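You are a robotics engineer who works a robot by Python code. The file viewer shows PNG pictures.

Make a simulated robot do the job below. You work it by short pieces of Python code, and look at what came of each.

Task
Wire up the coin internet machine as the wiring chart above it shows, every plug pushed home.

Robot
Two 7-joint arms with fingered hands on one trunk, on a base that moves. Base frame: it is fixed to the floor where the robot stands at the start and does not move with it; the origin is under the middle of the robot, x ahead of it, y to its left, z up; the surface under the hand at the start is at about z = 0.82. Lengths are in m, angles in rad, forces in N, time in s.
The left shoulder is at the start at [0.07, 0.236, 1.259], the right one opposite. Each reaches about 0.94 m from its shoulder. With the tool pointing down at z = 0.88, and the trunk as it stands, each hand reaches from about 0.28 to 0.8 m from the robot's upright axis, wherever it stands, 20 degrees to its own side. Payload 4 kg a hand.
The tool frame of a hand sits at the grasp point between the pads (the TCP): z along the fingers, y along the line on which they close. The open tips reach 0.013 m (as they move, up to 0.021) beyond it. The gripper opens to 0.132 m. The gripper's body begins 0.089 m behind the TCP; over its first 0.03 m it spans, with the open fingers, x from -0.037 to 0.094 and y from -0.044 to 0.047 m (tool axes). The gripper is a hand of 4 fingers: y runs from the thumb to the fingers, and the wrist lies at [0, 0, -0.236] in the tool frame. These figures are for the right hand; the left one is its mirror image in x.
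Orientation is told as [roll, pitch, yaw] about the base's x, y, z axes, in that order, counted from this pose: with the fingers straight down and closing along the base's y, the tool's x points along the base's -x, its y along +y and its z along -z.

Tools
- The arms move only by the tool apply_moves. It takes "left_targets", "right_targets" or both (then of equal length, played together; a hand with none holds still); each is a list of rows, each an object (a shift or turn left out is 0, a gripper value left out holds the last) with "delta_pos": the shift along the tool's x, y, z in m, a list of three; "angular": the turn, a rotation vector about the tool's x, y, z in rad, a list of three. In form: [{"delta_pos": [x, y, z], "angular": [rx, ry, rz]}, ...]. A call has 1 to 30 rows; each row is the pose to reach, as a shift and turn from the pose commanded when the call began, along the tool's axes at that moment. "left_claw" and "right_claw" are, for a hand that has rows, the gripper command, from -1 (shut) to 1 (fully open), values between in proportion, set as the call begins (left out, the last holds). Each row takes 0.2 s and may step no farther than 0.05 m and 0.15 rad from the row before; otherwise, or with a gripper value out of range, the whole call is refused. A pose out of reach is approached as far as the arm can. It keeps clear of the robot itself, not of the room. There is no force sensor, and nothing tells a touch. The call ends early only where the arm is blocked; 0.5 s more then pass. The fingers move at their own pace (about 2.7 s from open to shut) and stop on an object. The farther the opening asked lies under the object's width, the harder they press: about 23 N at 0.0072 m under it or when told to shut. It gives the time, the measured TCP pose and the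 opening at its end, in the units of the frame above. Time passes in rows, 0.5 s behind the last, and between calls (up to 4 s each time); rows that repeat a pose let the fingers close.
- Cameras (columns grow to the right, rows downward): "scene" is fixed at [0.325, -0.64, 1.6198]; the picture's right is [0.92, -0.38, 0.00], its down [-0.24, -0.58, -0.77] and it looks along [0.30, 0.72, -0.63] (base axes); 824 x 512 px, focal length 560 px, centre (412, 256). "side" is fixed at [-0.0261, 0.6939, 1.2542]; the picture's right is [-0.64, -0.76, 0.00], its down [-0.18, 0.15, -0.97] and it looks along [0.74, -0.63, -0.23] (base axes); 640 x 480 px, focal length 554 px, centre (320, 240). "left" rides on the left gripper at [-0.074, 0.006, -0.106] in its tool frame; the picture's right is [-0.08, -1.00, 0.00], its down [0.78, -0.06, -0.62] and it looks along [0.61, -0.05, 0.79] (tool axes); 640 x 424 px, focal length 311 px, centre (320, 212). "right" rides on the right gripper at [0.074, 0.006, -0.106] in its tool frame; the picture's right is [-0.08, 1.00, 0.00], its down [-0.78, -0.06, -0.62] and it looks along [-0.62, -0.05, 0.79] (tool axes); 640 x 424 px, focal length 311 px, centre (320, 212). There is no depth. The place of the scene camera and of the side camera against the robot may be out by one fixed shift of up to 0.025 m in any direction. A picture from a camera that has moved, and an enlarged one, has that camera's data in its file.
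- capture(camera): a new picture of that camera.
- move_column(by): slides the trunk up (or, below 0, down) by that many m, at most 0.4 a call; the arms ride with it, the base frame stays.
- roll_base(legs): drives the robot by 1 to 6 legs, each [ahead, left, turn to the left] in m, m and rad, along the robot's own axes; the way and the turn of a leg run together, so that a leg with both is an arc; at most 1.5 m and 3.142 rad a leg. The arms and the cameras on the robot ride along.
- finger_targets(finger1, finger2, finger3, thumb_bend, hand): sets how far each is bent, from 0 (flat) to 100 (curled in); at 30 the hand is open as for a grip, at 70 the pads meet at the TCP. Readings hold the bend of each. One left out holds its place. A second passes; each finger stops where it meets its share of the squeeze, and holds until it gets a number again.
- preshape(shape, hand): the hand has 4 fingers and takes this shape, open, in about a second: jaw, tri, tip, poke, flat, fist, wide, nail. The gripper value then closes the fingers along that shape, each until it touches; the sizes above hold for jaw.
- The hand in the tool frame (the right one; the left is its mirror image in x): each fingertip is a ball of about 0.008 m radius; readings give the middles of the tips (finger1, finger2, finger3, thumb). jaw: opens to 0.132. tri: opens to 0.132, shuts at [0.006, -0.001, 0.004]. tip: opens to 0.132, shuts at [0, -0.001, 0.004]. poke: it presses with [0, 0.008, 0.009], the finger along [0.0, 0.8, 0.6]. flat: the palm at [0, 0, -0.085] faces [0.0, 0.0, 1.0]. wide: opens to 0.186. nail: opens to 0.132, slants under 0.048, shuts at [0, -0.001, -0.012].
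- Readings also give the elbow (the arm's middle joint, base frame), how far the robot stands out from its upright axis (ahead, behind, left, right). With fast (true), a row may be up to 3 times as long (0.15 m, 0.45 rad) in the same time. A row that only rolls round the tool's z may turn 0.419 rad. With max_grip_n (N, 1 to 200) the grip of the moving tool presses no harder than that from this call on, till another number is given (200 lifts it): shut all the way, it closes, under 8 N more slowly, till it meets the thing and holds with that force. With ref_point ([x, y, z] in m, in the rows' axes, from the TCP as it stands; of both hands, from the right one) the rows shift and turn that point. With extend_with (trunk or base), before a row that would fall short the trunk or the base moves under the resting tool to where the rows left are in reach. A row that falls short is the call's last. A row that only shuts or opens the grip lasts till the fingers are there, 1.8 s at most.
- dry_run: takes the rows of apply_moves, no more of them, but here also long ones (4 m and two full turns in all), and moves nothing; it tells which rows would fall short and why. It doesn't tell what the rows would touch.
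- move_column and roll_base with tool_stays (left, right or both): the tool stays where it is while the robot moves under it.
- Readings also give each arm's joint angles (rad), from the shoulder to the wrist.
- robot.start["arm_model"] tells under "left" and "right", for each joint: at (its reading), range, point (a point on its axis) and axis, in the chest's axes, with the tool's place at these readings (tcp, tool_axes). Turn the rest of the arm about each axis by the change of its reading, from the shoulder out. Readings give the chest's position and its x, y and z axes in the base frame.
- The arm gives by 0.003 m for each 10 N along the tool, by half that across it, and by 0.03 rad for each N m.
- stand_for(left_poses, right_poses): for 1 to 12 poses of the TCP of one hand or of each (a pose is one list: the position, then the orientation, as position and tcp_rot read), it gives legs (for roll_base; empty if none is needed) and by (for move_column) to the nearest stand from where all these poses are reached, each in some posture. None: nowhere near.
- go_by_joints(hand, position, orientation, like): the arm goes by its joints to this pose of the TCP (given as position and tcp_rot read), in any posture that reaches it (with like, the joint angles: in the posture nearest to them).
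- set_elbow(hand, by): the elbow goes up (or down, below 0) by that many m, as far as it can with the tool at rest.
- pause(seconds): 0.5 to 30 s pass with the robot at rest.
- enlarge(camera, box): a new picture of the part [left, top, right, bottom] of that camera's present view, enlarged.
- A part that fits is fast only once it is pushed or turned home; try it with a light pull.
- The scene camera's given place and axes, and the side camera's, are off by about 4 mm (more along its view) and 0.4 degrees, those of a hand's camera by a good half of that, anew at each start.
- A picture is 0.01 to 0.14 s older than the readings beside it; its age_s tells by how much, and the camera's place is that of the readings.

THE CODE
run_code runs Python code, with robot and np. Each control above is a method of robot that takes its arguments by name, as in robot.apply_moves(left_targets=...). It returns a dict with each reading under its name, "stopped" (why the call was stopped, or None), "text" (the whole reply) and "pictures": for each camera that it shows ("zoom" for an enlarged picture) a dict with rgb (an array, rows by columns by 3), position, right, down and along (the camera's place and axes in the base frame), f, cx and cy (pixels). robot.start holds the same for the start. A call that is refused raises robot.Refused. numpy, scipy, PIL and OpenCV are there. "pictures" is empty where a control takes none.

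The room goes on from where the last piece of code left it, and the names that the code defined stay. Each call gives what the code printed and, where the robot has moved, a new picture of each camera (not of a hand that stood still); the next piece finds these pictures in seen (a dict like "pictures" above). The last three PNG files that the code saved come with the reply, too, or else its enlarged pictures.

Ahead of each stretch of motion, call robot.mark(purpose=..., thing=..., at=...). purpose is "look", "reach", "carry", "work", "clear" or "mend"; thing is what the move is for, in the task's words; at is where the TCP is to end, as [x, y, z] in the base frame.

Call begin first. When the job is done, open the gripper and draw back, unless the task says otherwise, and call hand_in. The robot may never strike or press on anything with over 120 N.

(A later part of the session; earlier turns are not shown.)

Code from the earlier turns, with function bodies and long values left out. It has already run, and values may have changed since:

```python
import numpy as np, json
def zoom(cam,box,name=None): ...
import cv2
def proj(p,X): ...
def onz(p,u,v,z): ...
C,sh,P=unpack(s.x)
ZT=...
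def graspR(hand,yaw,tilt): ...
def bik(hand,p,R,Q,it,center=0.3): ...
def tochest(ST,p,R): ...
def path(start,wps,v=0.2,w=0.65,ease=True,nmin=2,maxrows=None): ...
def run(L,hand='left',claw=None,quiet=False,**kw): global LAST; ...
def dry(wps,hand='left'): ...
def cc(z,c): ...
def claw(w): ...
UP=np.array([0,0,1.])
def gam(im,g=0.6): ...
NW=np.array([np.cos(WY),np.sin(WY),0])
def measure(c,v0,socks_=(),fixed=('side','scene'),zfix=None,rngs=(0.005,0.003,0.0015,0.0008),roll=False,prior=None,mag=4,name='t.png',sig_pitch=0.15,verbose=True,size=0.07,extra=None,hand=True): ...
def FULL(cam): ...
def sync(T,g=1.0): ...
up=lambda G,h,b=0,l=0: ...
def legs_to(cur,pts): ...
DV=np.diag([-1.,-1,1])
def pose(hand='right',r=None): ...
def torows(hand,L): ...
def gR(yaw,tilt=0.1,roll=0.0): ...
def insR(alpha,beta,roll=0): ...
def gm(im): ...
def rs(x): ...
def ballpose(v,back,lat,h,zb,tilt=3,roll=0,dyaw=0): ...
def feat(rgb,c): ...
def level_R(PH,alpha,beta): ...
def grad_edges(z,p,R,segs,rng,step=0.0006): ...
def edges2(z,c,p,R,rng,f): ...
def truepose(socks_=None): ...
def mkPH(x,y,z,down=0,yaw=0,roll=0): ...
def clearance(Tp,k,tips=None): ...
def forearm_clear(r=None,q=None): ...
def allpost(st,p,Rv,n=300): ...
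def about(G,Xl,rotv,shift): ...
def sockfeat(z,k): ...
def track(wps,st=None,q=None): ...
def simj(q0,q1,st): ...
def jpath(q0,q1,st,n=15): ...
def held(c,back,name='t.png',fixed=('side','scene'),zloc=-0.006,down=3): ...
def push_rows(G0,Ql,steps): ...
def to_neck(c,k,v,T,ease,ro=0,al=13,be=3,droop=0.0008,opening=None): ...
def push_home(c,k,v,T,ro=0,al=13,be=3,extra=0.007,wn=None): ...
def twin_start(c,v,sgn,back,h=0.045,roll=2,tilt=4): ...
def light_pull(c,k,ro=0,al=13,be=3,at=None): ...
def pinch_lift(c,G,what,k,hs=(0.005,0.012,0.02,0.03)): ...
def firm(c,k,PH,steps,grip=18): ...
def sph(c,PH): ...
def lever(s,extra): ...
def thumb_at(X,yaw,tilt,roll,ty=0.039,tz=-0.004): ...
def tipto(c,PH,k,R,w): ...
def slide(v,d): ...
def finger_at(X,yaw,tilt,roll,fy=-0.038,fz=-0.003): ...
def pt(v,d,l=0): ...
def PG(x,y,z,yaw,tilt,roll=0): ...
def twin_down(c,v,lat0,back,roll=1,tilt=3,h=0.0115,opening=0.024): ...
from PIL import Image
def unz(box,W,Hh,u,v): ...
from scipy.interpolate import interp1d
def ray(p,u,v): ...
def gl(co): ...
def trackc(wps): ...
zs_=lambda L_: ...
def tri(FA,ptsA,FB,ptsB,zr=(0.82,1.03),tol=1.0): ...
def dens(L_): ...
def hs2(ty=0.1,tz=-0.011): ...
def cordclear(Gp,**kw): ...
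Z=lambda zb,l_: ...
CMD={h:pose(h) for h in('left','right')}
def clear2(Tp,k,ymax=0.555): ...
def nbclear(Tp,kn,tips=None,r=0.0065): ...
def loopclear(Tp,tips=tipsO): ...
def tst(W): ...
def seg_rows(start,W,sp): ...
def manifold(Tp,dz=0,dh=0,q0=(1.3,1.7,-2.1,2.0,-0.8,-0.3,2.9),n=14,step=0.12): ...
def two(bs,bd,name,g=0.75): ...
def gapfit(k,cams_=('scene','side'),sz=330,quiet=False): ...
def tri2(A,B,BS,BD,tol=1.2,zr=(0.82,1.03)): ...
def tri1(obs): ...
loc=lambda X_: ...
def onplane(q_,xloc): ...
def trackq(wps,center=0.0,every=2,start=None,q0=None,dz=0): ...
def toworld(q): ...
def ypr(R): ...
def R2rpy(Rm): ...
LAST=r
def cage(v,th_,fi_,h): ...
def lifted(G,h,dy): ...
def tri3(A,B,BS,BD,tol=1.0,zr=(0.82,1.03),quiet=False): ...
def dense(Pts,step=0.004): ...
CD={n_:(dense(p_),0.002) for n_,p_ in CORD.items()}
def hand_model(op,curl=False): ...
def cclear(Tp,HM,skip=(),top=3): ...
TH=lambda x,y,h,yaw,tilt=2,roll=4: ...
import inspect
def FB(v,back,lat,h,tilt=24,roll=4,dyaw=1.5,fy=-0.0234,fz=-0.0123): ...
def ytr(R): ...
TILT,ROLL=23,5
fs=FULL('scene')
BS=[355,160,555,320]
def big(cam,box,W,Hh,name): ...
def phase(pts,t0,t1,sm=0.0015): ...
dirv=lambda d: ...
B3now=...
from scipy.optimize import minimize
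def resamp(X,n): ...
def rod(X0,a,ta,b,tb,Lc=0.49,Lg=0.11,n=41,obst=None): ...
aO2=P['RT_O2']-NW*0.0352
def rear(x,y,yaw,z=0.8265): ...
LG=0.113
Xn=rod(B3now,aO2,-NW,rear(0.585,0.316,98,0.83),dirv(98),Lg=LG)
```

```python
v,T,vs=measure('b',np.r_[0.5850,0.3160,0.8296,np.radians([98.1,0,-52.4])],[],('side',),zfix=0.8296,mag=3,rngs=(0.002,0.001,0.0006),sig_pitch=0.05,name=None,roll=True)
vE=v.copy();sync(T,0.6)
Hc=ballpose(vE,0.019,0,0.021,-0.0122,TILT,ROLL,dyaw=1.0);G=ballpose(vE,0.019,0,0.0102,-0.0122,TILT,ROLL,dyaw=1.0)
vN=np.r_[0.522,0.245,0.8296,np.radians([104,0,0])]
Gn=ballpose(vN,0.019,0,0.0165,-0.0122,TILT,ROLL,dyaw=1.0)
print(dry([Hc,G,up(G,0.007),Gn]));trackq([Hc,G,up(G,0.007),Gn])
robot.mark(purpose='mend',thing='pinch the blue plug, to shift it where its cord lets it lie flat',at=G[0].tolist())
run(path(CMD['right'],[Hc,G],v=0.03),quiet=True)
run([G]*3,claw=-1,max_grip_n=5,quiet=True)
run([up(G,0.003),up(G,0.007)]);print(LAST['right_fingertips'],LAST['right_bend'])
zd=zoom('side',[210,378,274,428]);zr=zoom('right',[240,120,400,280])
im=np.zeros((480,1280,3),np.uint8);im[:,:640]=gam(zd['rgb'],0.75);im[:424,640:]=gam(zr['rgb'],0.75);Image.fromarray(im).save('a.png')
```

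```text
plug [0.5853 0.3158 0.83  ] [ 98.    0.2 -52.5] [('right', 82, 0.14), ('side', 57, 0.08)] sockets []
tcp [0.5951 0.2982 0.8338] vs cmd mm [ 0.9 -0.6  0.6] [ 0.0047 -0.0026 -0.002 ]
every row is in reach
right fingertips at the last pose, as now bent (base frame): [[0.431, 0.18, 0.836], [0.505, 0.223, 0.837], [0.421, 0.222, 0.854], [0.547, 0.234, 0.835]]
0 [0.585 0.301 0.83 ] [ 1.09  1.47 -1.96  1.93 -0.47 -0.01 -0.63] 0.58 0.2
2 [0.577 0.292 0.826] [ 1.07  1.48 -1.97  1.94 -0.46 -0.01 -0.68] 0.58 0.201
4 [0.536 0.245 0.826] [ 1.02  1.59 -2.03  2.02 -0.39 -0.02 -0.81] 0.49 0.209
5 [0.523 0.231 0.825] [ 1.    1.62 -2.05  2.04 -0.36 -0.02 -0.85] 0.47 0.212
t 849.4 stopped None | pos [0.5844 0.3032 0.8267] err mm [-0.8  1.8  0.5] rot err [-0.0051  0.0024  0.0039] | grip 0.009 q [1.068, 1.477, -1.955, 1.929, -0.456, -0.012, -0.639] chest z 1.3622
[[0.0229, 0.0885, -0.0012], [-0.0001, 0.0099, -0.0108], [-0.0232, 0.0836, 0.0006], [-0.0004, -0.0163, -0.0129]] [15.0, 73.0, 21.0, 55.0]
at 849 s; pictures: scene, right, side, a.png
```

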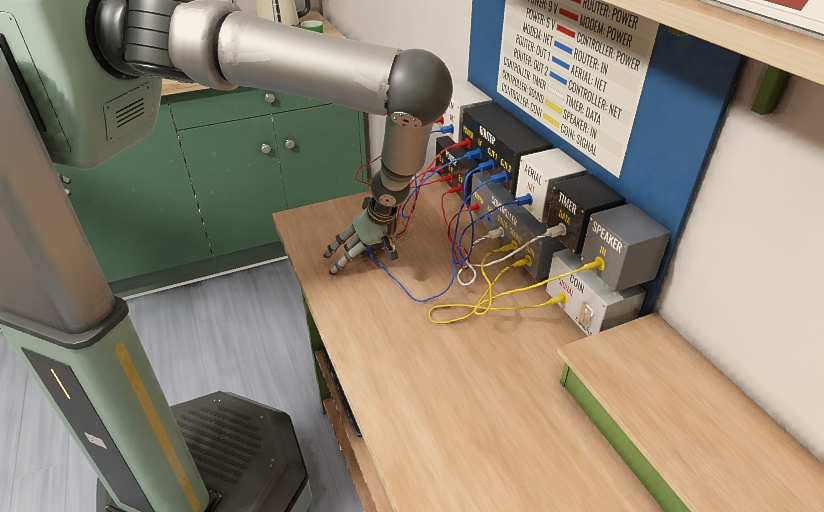

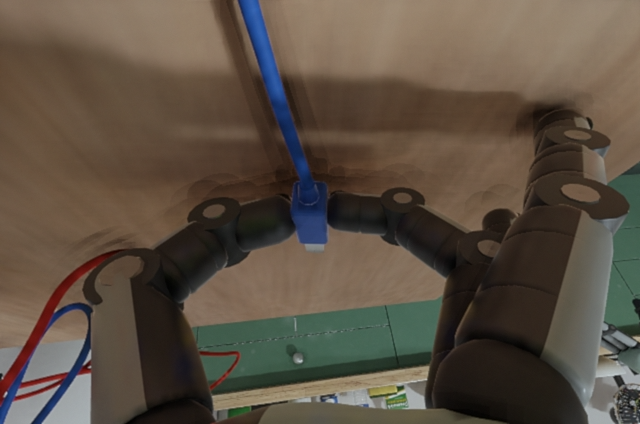

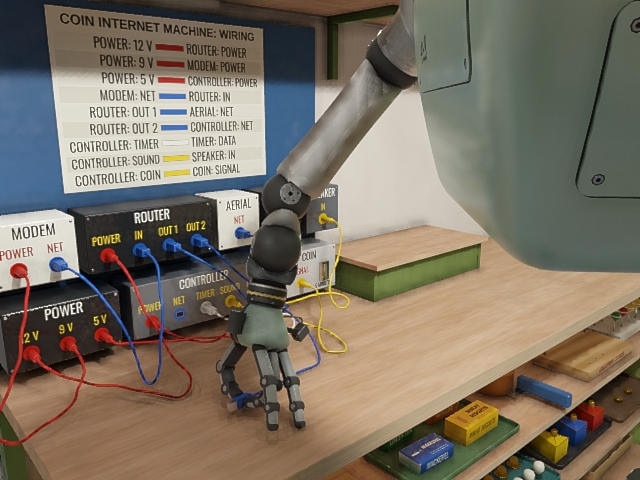

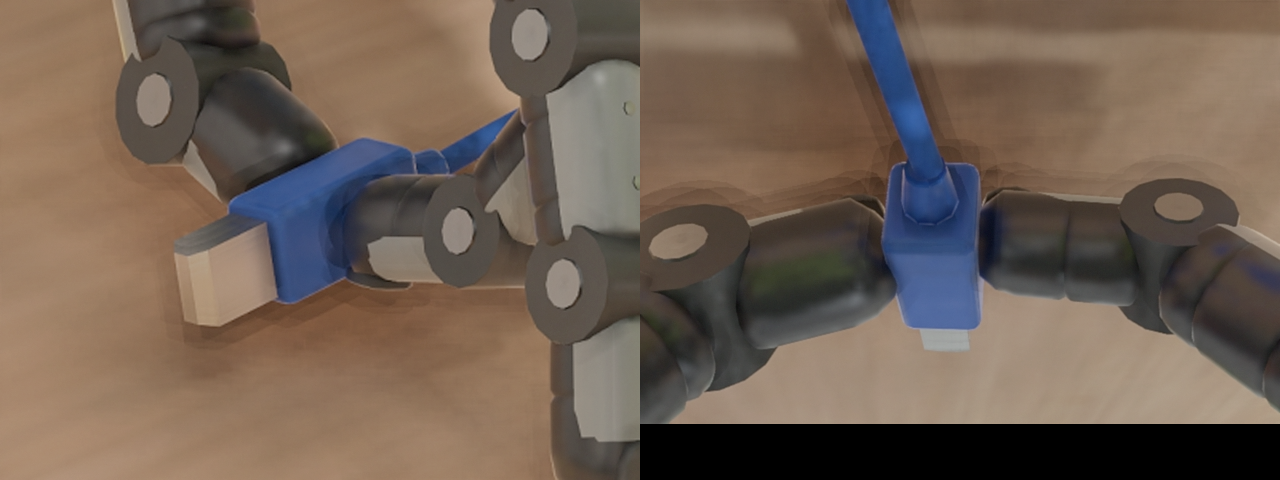

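```python
G0=CMD['right']
Gn=ballpose(vN,0.019,0,0.0118,-0.0122,TILT,ROLL+1.5,dyaw=1.0)
W=[(G0[0]*0.85+Gn[0]*0.15+UP*0.010,G0[1]),(G0[0]*0.2+Gn[0]*0.8+UP*0.013,Gn[1]),Gn]
robot.mark(purpose='mend',thing='set the blue plug down where its cord lets it lie flat',at=Gn[0].tolist())
run(path(G0,W,v=0.06),quiet=True)
Hn=ballpose(vN,0.021,-0.010,0.027,-0.0122,TILT,ROLL,dyaw=1.0)
run([Gn]*2+path(Gn,[up(Gn,0.007),Hn],v=0.03),claw=claw(0.034),max_grip_n=200);print(LAST['right_fingertips'],LAST['right_bend'])
u_,w_=proj(FULL('side'),vN[:3]);zd=zoom('side',[int(u_-28),int(w_-32),int(u_+44),int(w_+22)]);zr=zoom('right',[240,120,400,280])
im=np.zeros((480,1280,3),np.uint8);im[:,:640]=gam(zd['rgb'],0.75);im[:424,640:]=gam(zr['rgb'],0.75);Image.fromarray(im).save('a.png')
```

```text
t 855.3 stopped None | pos [0.533  0.2339 0.836 ] err mm [-0.6  2.8  0. ] rot err [-0.0035  0.007   0.0046] | grip 0.0357 q [0.967, 1.648, -1.977, 2.046, -0.403, 0.005, -0.852] chest z 1.3622
[[0.0228, 0.1034, -0.0118], [0.0004, 0.0245, -0.0114], [-0.0228, 0.1013, -0.0116], [0.0007, -0.0271, -0.0119]] [1.0, 64.0, 2.0, 50.0]
at 855 s; pictures: scene, right, side, a.png
```

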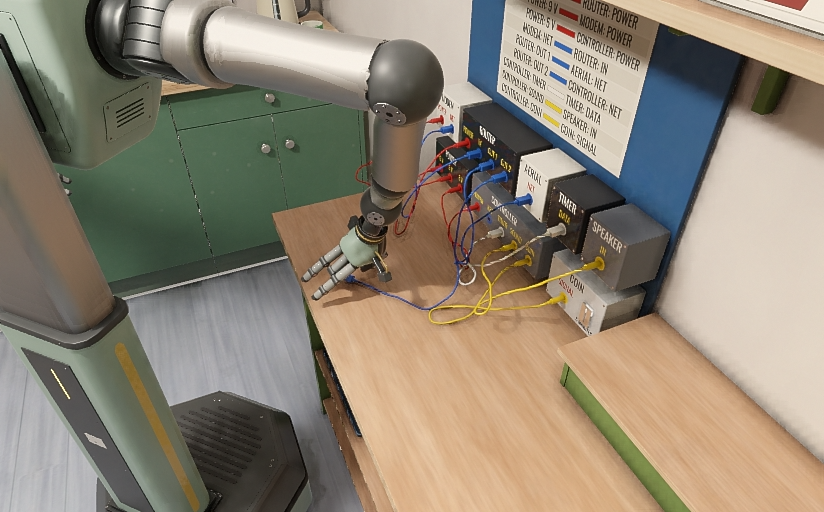

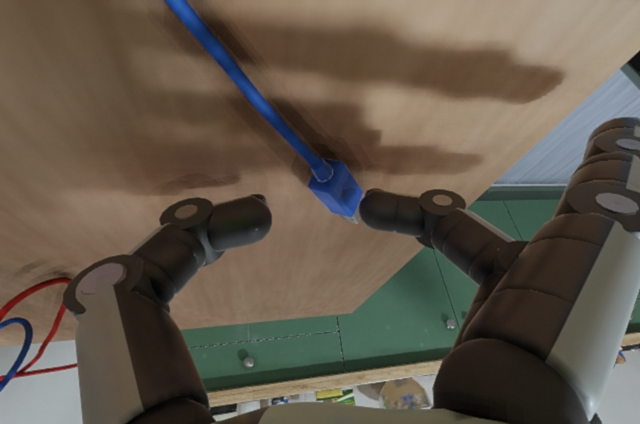

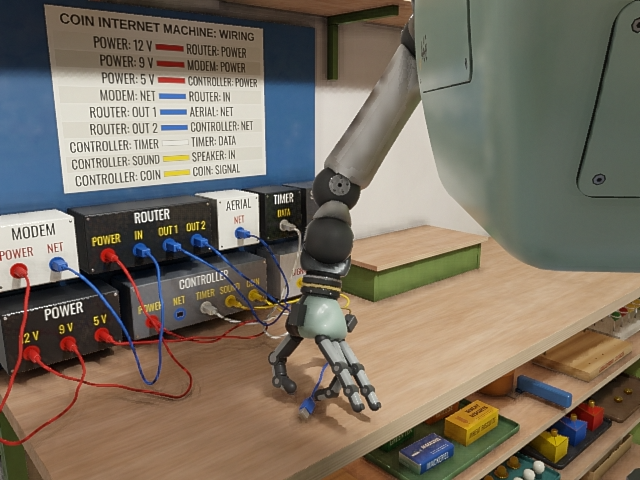

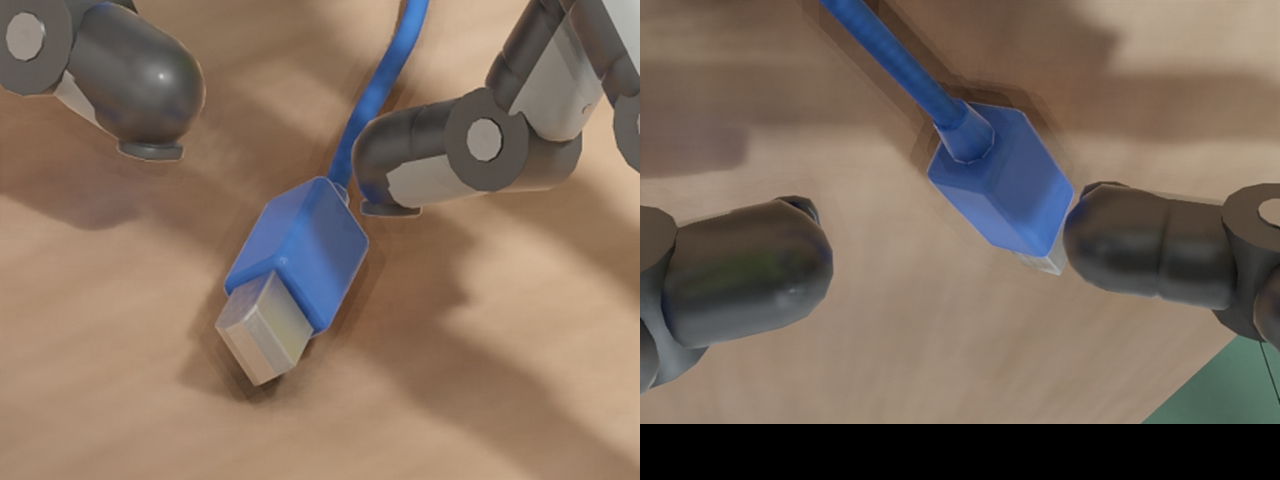

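```python
best=None
for r0 in (-50,):
    v0=np.r_[0.512,0.243,0.8296,np.radians([128,0,r0])]
    v,T,vs=measure('b',v0,[],('side',),mag=3,rngs=(0.005,0.004,0.003,0.002,0.001,0.0006),sig_pitch=0.1,name='t.png',roll=True)
fs=FULL('scene');fd=FULL('side')
BS=[325,165,545,335]
big('scene',BS,1648,1024,'a.png');None
```

```text
plug [0.5132 0.247  0.8312] [126.9  -1.5 -55.7] [('right', 100, 0.06), ('side', 57, 0.09)] sockets []
tcp [0.5326 0.2328 0.8374] vs cmd mm [-1.   1.6  1.5] [-0.0041  0.0064  0.0049]
at 855 s; pictures: t.png, a.png
```

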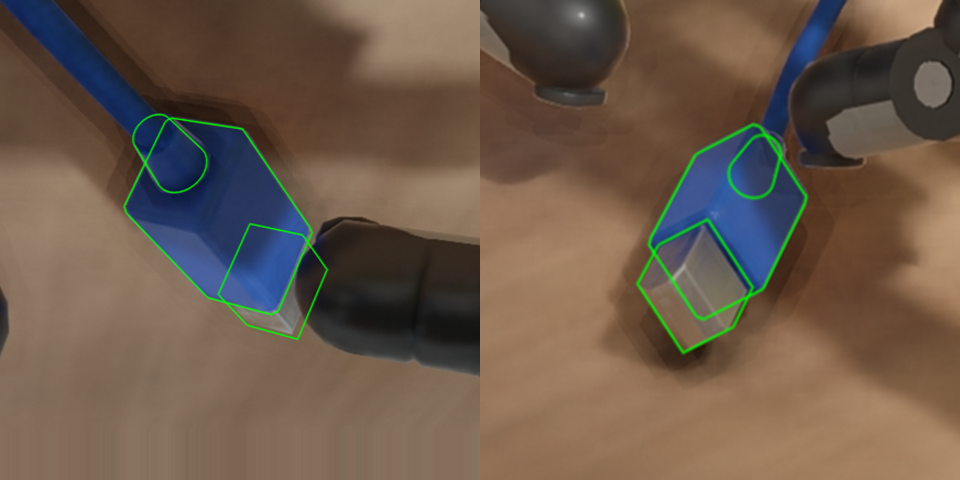

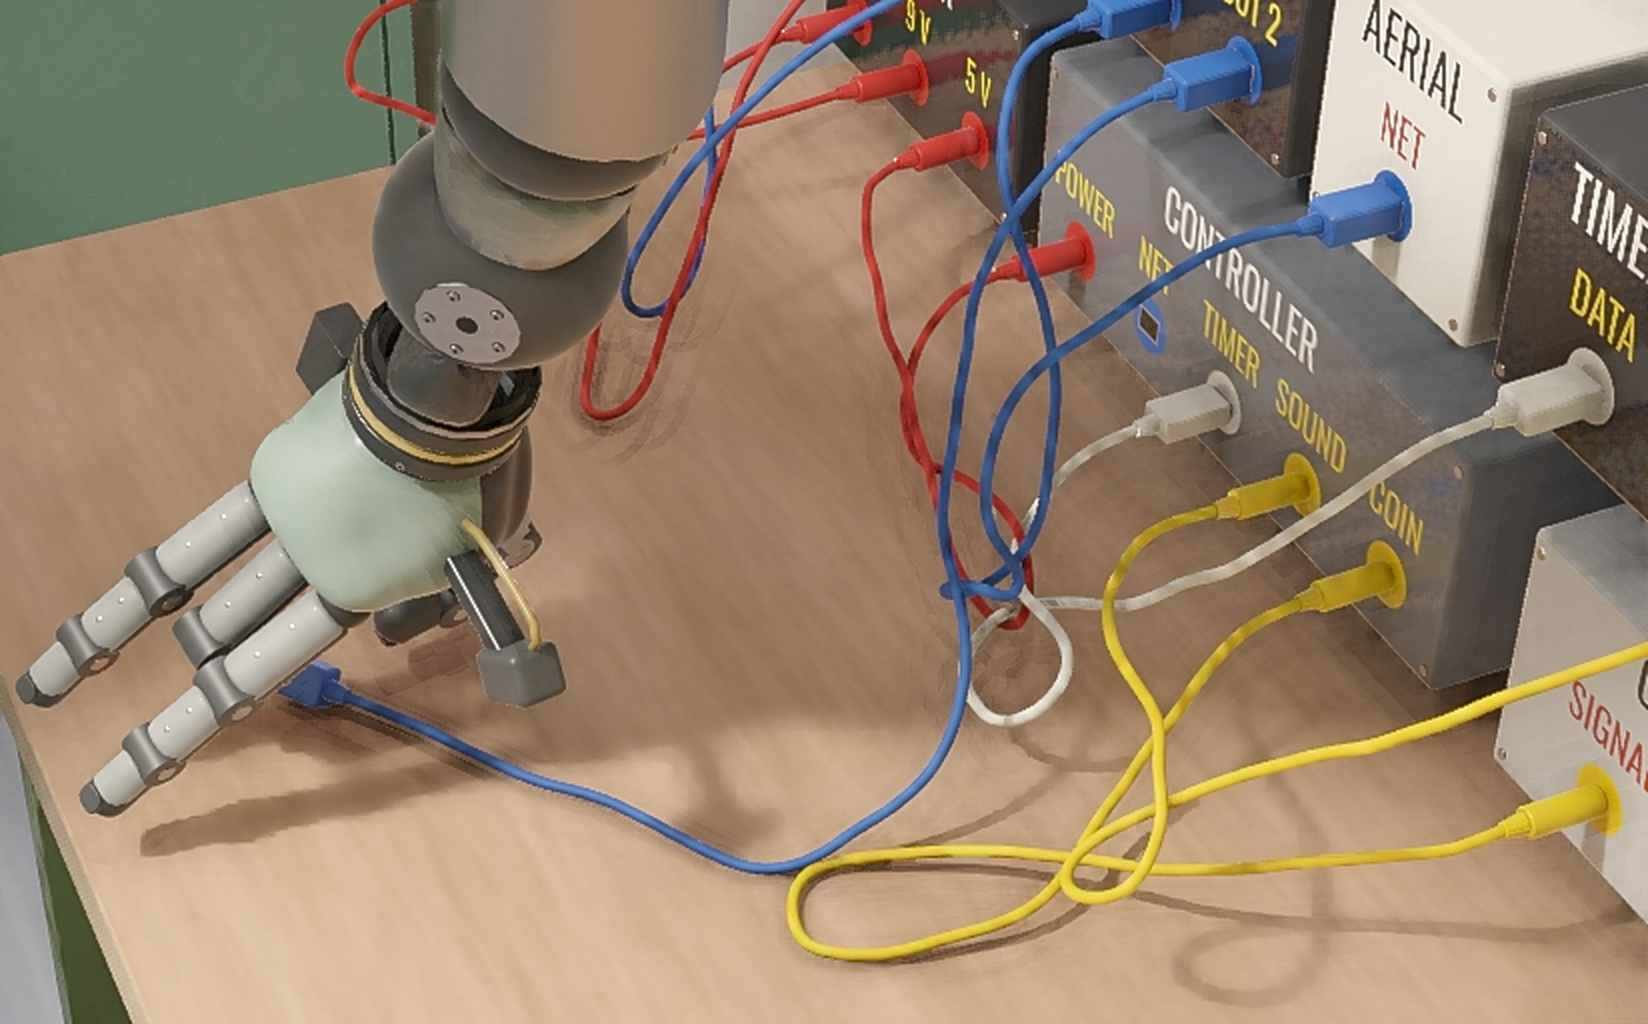

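```python
vE=v.copy();vE[2]=0.8296;vE[4]=0
sync((T[0]-UP*0.0012,T[1]),0.6)
H=ballpose(vE,0.0215,-0.0015,0.0235,-0.0120,TILT,5,dyaw=1.0)
print(dry([H]));trackq([H])
robot.mark(purpose='mend',thing='blue plug, line the pinch up over it',at=ballpose(vE,0.0215,-0.0015,0.0103,-0.0120,TILT,5,dyaw=1.0)[0].tolist())
run(path(CMD['right'],[H],v=0.04,w=0.45),claw=claw(0.028),max_grip_n=200);print(LAST['right_fingertips'])
v,T,vs=measure('b',vE,[],('side',),zfix=0.8296,mag=3,rngs=(0.003,0.002,0.001,0.0006),sig_pitch=0.05,name='t.png',roll=True)
def tipsrel(v,T):
    a=np.array([np.cos(v[3]),np.sin(v[3]),0]);l=np.array([-a[1],a[0],0])
    X=T[0]+(np.array(LAST['right_fingertips'])@DV)@T[1].T
    for n_,x_ in zip(('rear','f2','front','thumb'),X): print(n_,'back %.1f left %.1f h %.1f'%(-(x_-v[:3])@a*1e3,(x_-v[:3])@l*1e3,(x_[2]-ZT)*1e3),np.round(x_[:2],3))
tipsrel(v,T)
```

```text
every row is in reach
right fingertips at the last pose, as now bent (base frame): [[0.458, 0.15, 0.843], [0.507, 0.216, 0.845], [0.434, 0.185, 0.861], [0.548, 0.247, 0.841]]
0 [0.532 0.232 0.836] [ 0.98  1.63 -1.96  2.04 -0.44  0.01 -0.87] 0.47 0.212
2 [0.528 0.233 0.834] [ 0.99  1.6  -1.94  2.02 -0.52  0.04 -1.  ] 0.5 0.209
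4 [0.524 0.233 0.833] [ 1.    1.56 -1.92  1.99 -0.6   0.06 -1.12] 0.52 0.206
5 [0.523 0.233 0.833] [ 1.01  1.56 -1.92  1.99 -0.62  0.07 -1.15] 0.52 0.205
t 857.1 stopped None | pos [0.5236 0.2333 0.8311] err mm [ 0.7  0.1 -1.6] rot err [-0.0008 -0.0037  0.0005] | grip 0.0275 q [0.977, 1.569, -1.909, 1.99, -0.6, 0.066, -1.164] chest z 1.3622
[[0.0231, 0.1008, -0.0099], [0.0, 0.0213, -0.011], [-0.0224, 0.1, -0.0099], [0.0001, -0.0242, -0.0126]]
plug [0.5147 0.2459 0.83  ] [126.   -0.1 -57.2] [('right', 91, 0.05), ('side', 60, 0.1)] sockets []
tcp [0.5245 0.2327 0.8317] vs cmd mm [ 1.6 -0.5 -1. ] [ 0.0005 -0.0036  0.0004]
rear back 44.9 left 99.4 h 20.2 [0.461 0.151]
f2 back 21.4 left 20.1 h 23.5 [0.511 0.217]
front back 3.0 left 98.5 h 37.8 [0.437 0.186]
thumb back 20.6 left -25.4 h 21.1 [0.547 0.244]
at 857 s; pictures: scene, right, side, t.png
```

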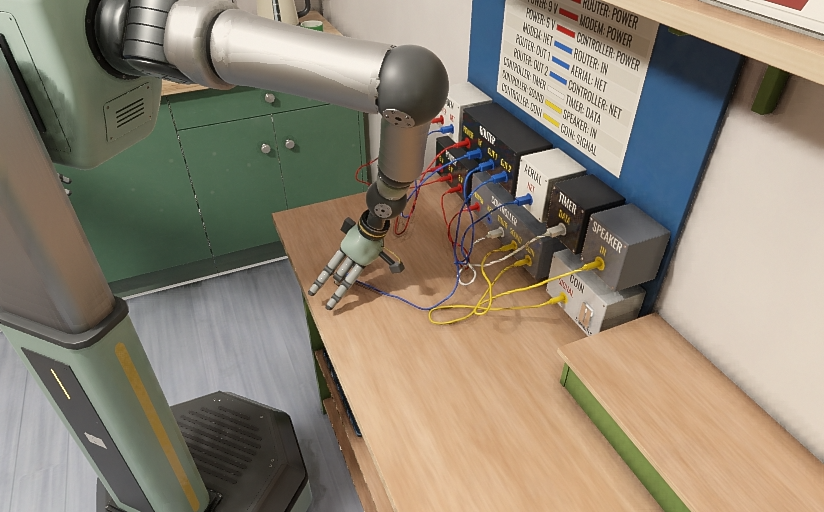

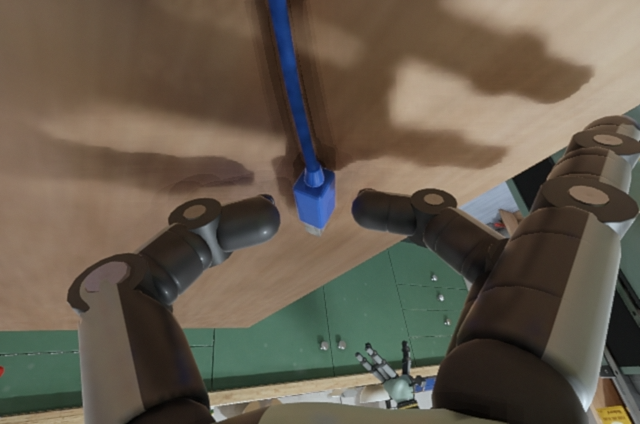

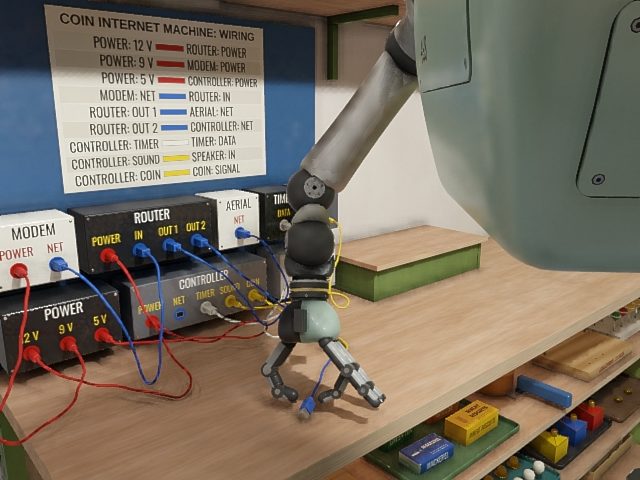

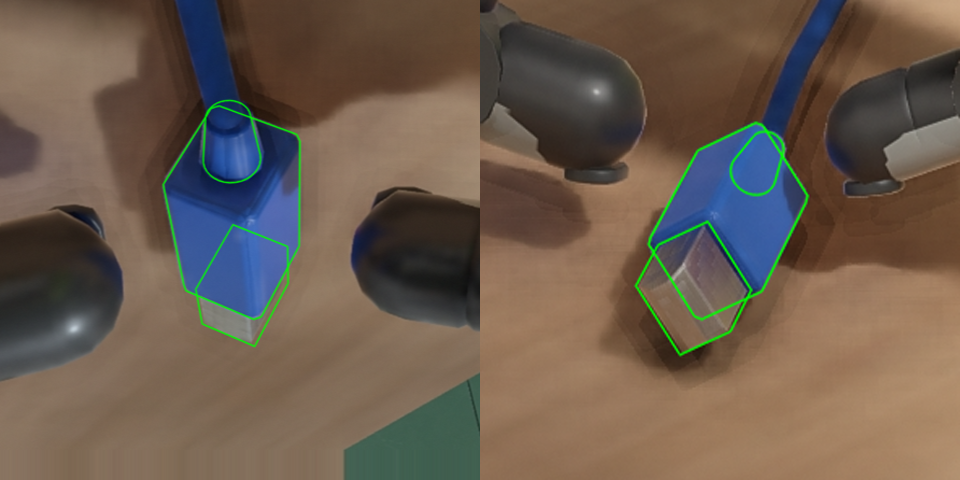

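```python
vE=v.copy();sync(T,0.8)
def FA(lat,h,roll,back=0.0218): return FB(vE,back,lat*1e-3,h*1e-3,tilt=TILT,roll=roll,dyaw=1.0,fy=-0.0213,fz=-0.011)
L=path(CMD['right'],[FA(19.8,11.3,5)],v=0.03)+[FA(17,11.2,5),FA(15,11.6,5),FA(13.3,13.3,6.3),FA(11.3,14.9,8.3),FA(9.0,15.9,9.6)]
robot.mark(purpose='mend',thing='roll the blue plug flat inside the pinch',at=L[-1][0].tolist())
run(L);print(LAST['right_fingertips'])
u_,w_=proj(FULL('side'),vE[:3]);BZ=[int(u_-28),int(w_-32),int(u_+44),int(w_+22)]
def peek(name='a.png'):
    zd=zoom('side',BZ);zr=zoom('right',[240,120,400,280])
    im=np.zeros((480,1280,3),np.uint8);im[:,:640]=gam(zd['rgb'],0.75);im[:424,640:]=gam(zr['rgb'],0.75);Image.fromarray(im).save(name)
peek()
```

```text
t 859.6 stopped None | pos [0.5307 0.2394 0.8231] err mm [-2.3  1.4  0.7] rot err [ 0.0005 -0.0016 -0.0029] | grip 0.0281 q [0.988, 1.496, -1.885, 1.906, -0.684, 0.131, -1.101] chest z 1.3622
[[0.0231, 0.1008, -0.0099], [0.0, 0.0213, -0.011], [-0.0224, 0.1, -0.0099], [-0.0003, -0.0226, -0.0124]]
at 860 s; pictures: scene, right, side, a.png
```

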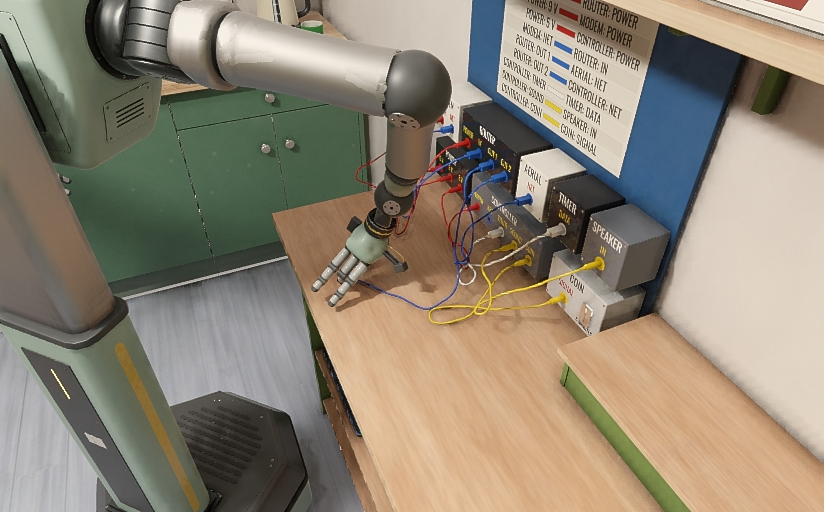

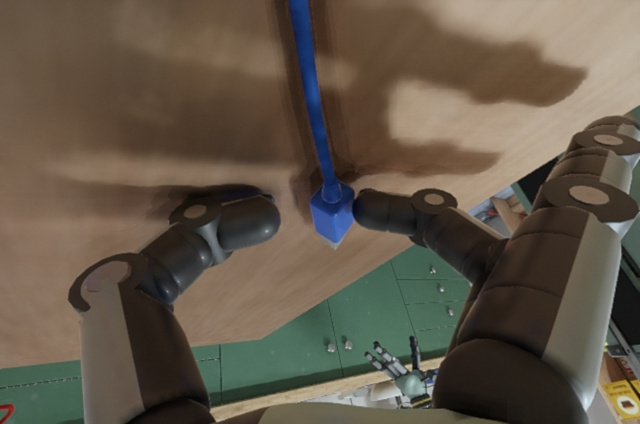

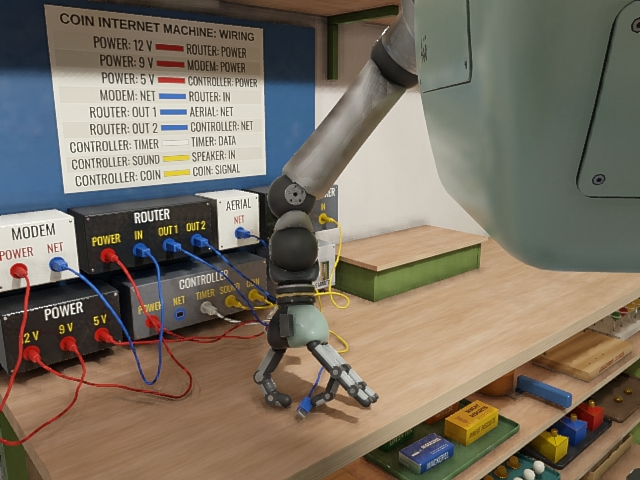

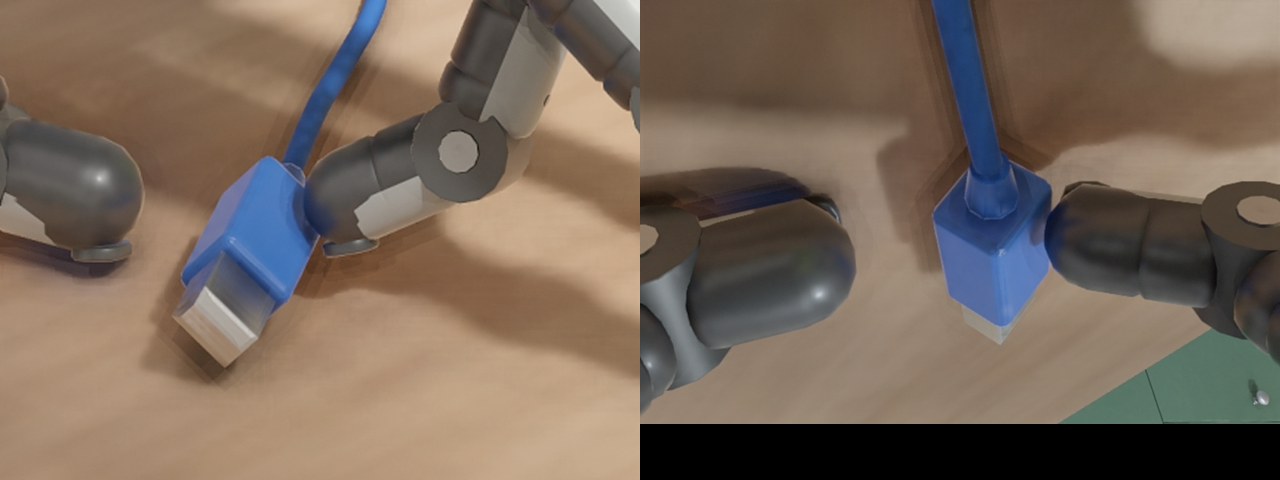

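```python
l_=np.array([-np.sin(vE[3]),np.cos(vE[3]),0])
v0=vE.copy();v0[:3]-=l_*0.004;v0[5]=np.radians(-38)
v,T,vs=measure('b',v0,[],('side',),zfix=0.8294,mag=3,rngs=(0.003,0.002,0.001,0.0006),sig_pitch=0.05,name='t.png',roll=True)
tipsrel(v,T);print('moved left',(v[:3]-vE[:3])@l_)
```

```text
plug [0.5173 0.2485 0.83  ] [126.7  -0.5 -42.9] [('right', 241, 0.06), ('side', 56, 0.1)] sockets []
tcp [0.5319 0.2389 0.8227] vs cmd mm [-1.2  0.8  0.2] [-0.0006 -0.0012 -0.0025]
rear back 41.8 left 93.4 h 19.4 [0.467 0.159]
f2 back 20.7 left 13.4 h 16.1 [0.519 0.224]
front back -0.1 left 89.8 h 36.8 [0.445 0.195]
thumb back 20.9 left -30.1 h 10.2 [0.554 0.25 ]
moved left -0.003672011481745189
at 860 s; pictures: t.png
```

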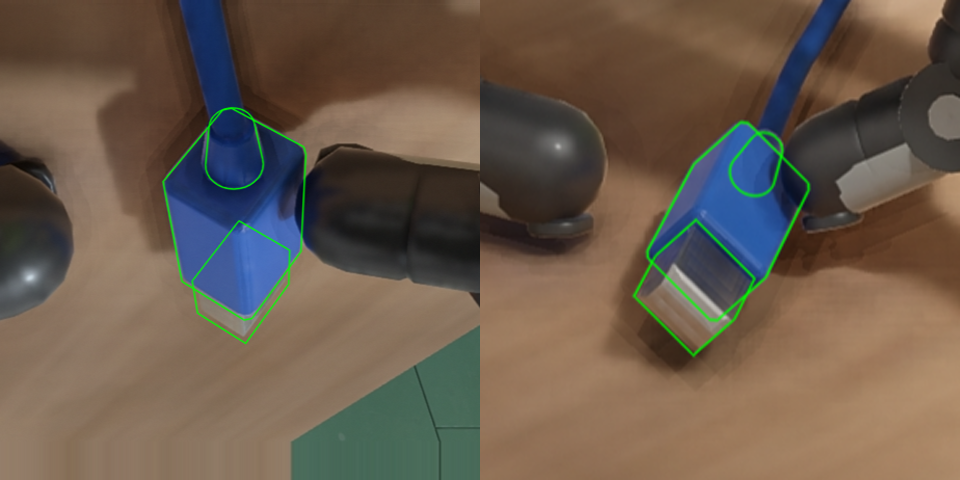

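```python
vP=v.copy();TP=T
print(LAST['text'])
print(CMD['left'],pose('left'))
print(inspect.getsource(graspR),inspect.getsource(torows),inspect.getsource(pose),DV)
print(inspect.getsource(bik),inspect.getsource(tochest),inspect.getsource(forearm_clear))
```

```text
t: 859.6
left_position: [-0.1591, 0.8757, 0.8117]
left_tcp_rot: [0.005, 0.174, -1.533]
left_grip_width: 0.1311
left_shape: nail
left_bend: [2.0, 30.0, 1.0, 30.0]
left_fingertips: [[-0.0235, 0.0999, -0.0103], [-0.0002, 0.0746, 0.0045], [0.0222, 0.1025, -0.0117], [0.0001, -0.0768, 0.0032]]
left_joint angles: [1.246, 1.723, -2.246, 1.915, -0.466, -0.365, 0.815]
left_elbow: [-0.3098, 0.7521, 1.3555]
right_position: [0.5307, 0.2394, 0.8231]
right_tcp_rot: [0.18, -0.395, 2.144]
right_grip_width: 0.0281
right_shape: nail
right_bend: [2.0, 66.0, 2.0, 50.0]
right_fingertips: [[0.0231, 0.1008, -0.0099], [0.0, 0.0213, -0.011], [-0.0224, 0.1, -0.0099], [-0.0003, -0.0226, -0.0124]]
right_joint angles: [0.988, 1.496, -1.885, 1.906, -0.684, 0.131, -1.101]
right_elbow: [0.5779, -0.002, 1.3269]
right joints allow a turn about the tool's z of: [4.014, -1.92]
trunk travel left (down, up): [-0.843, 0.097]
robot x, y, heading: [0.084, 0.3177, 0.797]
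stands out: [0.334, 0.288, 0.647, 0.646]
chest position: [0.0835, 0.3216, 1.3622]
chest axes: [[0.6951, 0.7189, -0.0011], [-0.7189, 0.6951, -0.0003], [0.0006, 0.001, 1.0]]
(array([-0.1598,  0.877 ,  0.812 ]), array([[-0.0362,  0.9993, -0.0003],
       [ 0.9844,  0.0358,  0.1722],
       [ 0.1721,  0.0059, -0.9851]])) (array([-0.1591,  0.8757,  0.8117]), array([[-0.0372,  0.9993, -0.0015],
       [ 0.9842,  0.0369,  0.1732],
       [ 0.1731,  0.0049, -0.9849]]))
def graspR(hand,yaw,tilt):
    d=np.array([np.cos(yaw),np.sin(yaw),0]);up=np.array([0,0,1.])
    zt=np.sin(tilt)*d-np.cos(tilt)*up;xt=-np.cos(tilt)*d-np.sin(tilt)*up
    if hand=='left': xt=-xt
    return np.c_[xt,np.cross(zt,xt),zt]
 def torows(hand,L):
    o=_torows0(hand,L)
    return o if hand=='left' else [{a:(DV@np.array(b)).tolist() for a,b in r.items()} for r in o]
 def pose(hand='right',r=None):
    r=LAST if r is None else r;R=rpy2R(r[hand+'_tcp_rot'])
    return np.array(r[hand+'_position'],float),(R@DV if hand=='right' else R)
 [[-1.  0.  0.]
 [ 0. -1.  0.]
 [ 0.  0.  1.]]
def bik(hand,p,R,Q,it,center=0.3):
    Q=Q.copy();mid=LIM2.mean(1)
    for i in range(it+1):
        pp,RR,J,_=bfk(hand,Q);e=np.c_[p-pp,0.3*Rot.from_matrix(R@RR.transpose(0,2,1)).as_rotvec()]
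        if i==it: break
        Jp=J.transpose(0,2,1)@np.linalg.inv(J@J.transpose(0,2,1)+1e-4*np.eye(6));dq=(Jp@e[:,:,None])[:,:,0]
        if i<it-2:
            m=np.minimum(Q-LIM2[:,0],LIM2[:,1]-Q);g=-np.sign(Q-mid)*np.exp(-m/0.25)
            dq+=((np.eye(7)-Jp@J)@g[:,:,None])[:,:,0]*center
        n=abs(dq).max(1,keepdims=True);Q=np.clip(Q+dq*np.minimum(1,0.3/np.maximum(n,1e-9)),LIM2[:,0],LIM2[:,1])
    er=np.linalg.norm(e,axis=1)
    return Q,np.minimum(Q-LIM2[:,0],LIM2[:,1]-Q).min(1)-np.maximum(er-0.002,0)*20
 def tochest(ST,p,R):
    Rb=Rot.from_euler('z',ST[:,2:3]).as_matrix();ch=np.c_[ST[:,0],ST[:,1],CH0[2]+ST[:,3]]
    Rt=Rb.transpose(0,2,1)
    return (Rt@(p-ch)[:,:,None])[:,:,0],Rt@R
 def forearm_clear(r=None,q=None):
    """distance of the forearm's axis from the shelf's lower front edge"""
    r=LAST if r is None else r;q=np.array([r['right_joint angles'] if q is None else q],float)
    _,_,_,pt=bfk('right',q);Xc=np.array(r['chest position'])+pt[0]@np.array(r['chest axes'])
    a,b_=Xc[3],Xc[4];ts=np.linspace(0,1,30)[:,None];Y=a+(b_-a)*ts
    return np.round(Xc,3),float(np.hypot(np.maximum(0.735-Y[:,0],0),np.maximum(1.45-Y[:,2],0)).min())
at 860 s; pictures: none, as the robot has not moved
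```

```python
def LT(X,yaw,tilt=0,roll=0,tt=(0,-0.0768,0.0032)):
    R=gR(np.radians(yaw),np.radians(tilt),np.radians(roll));return np.array(X)-R@np.array(tt),R
Xp=np.array([0.52,0.25,ZT+0.024])
for yaw,tilt in [(135,0),(160,0),(180,0),(200,0),(150,-15),(180,-15),(150,15)]:
    Tg=LT(Xp,yaw,tilt,-3)
    w1=(np.array([0.15,0.72,1.0]),gR(np.radians(92+(yaw-92)*0.3),0.1,0));w2=(np.array([0.45,0.48,0.97]),gR(np.radians(92+(yaw-92)*0.8),np.radians(tilt),0))
    print(yaw,tilt,np.round(Tg[0],3),dry([w1,w2,Tg],'left')[:420])
    print(robot.stand_for(left_poses=[[*Tg[0],*R2rpy(Tg[1])]],right_poses=[[*LAST['right_position'],*LAST['right_tcp_rot']]])['text'][:200])
```

```text
135 0 [0.574 0.304 0.851] left hand would fall short: row 2, 3 (row 2: joint 5, 7 at its end (1 is at the shoulder); short by 0.241 m and 0.244 rad; no clear posture reaches the last pose from here; it does with the base 0.0 m ahead and -0.3 to the left; with extend_with the robot looks for a place from which the rows are in reach)
left fingertips at the last pose, as now bent (base frame): [[0.662, 0.359, 0.865], [0.628, 0.358, 0.849], [0.63
legs: [[0.0, -0.075, 0.0], [0.0, 0.0, -0.262]]
by: -0.1
160 0 [0.546 0.322 0.851] left hand would fall short: row 2, 3 (row 2: joint 5, 7 at its end (1 is at the shoulder); short by 0.322 m and 0.506 rad; no clear posture reaches the last pose from here; it does with the base 0.0 m ahead and -0.2 to the left; with extend_with the robot looks for a place from which the rows are in reach)
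left fingertips at the last pose, as now bent (base frame): [[0.603, 0.408, 0.866], [0.572, 0.392, 0.849], [0.56
legs: [[-0.075, -0.15, 0.0]]
by: -0.1
180 0 [0.52  0.327 0.851] left hand would fall short: row 2, 3 (row 2: joint 5, 7 at its end (1 is at the shoulder); short by 0.35 m and 0.716 rad; no clear posture reaches the last pose from here; it does with the base 0.0 m ahead and -0.2 to the left; with extend_with the robot looks for a place from which the rows are in reach)
left fingertips at the last pose, as now bent (base frame): [[0.544, 0.427, 0.866], [0.521, 0.401, 0.849], [0.498
legs: [[0.0, -0.075, 0.0], [0.0, 0.0, -0.262]]
by: 0.0
200 0 [0.494 0.322 0.851] left hand would fall short: row 2, 3 (row 2: joint 5, 7 at its end (1 is at the shoulder); short by 0.374 m and 0.925 rad; no clear posture reaches the last pose from here; it does with the base 0.0 m ahead and -0.2 to the left; it does with the tool turned by [-0.489, -0.175, 0.0] rad about the base axes; with extend_with the robot looks for a place from which the rows are in reach)
left fingertips at the last pose,
legs: [[-0.075, -0.15, 0.0]]
by: 0.0
150 -15 [0.558 0.317 0.851] left hand would fall short: row 2, 3 (row 2: joint 5, 7 at its end (1 is at the shoulder); short by 0.264 m and 0.419 rad; no clear posture reaches the last pose from here; it does with the base -0.141 m ahead and -0.141 to the left; it does with the tool turned by [-0.262, -0.454, -0.035] rad about the base axes; with extend_with the robot looks for a place from which the rows are in reach)
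left fingertips at the la
legs: [[0.0, -0.075, 0.0]]
by: -0.1
180 -15 [0.519 0.327 0.851] left hand would fall short: row 2, 3 (row 2: joint 5, 7 at its end (1 is at the shoulder); short by 0.345 m and 0.75 rad; no clear posture reaches the last pose from here; it does with the base -0.141 m ahead and -0.141 to the left; it does with the tool turned by [-0.506, 0.0, -0.14] rad about the base axes; with extend_with the robot looks for a place from which the rows are in reach)
left fingertips at the last po
legs: [[0.0, 0.0, -0.262]]
by: -0.1
150 15 [0.559 0.316 0.851] left hand would fall short: row 2, 3 (row 2: joint 5, 7 at its end (1 is at the shoulder); short by 0.314 m and 0.436 rad; no clear posture reaches the last pose from here; it does with the base 0.0 m ahead and -0.6 to the left; with extend_with the robot looks for a place from which the rows are in reach)
left fingertips at the last pose, as now bent (base frame): [[0.631, 0.391, 0.859], [0.596, 0.382, 0.849], [0.59
legs: [[0.0, -0.075, 0.0], [0.0, 0.0, -0.524]]
by: -0.1
at 860 s; pictures: scene, side
```

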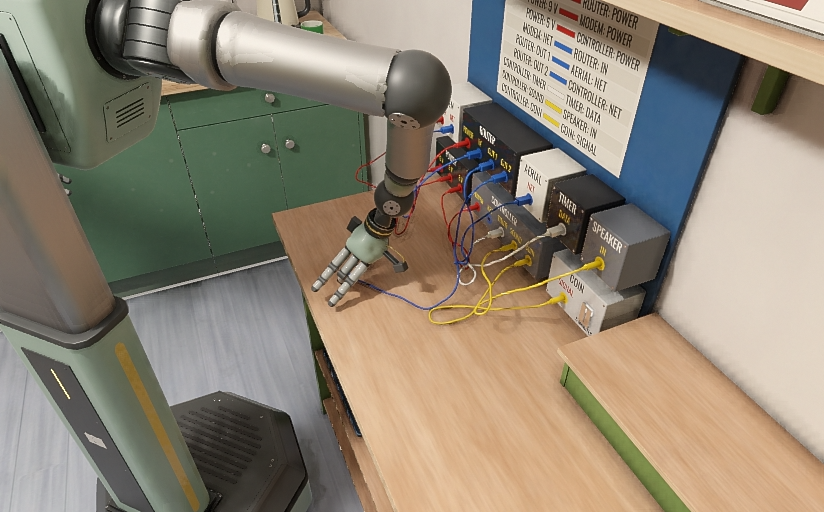

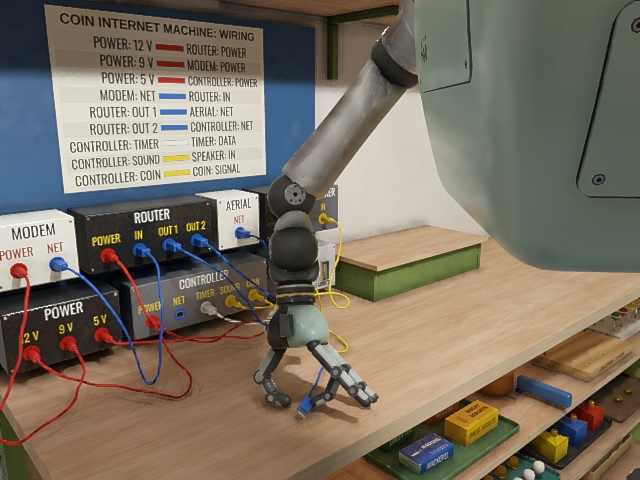

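```python
fs=FULL('scene');fd=FULL('side')
BS=[420,225,500,320];BD=[230,265,350,355]
zs=big('scene',BS,1648,1024,'a.png')
b=rear(0.5147,0.2459,126,0.83);X0=Xn+np.outer(np.linspace(0,1,41)**2,b-Xn[-1]);X2=rod(X0,aO2,-NW,b,dirv(126),Lg=LG)
print('model state 2',phase(X2,-NW,dirv(126),0.0003),np.round(X2[::4],3).tolist())
im=cv2.resize(gam(zoom('scene',[325,165,545,335])['rgb'],0.75),(1648,1024),interpolation=cv2.INTER_CUBIC)
z_=cc(zoom('scene',[325,165,545,335]),'scene')
for Xs,col in((X2,(0,255,0)),(np.array(B3now),(255,0,255))):
    for u_,w_ in proj(z_,Xs)*2: cv2.circle(im,(int(u_),int(w_)),3,col,-1)
Image.fromarray(im).save('b.png')
```

```text
model state 2 -4.825748127607765 [[0.839, 0.215, 1.007], [0.795, 0.204, 0.991], [0.77, 0.181, 0.956], [0.757, 0.153, 0.918], [0.743, 0.124, 0.881], [0.716, 0.1, 0.849], [0.673, 0.091, 0.828], [0.627, 0.105, 0.822], [0.59, 0.136, 0.823], [0.562, 0.176, 0.827], [0.535, 0.217, 0.83]]
at 860 s; pictures: a.png, b.png
```

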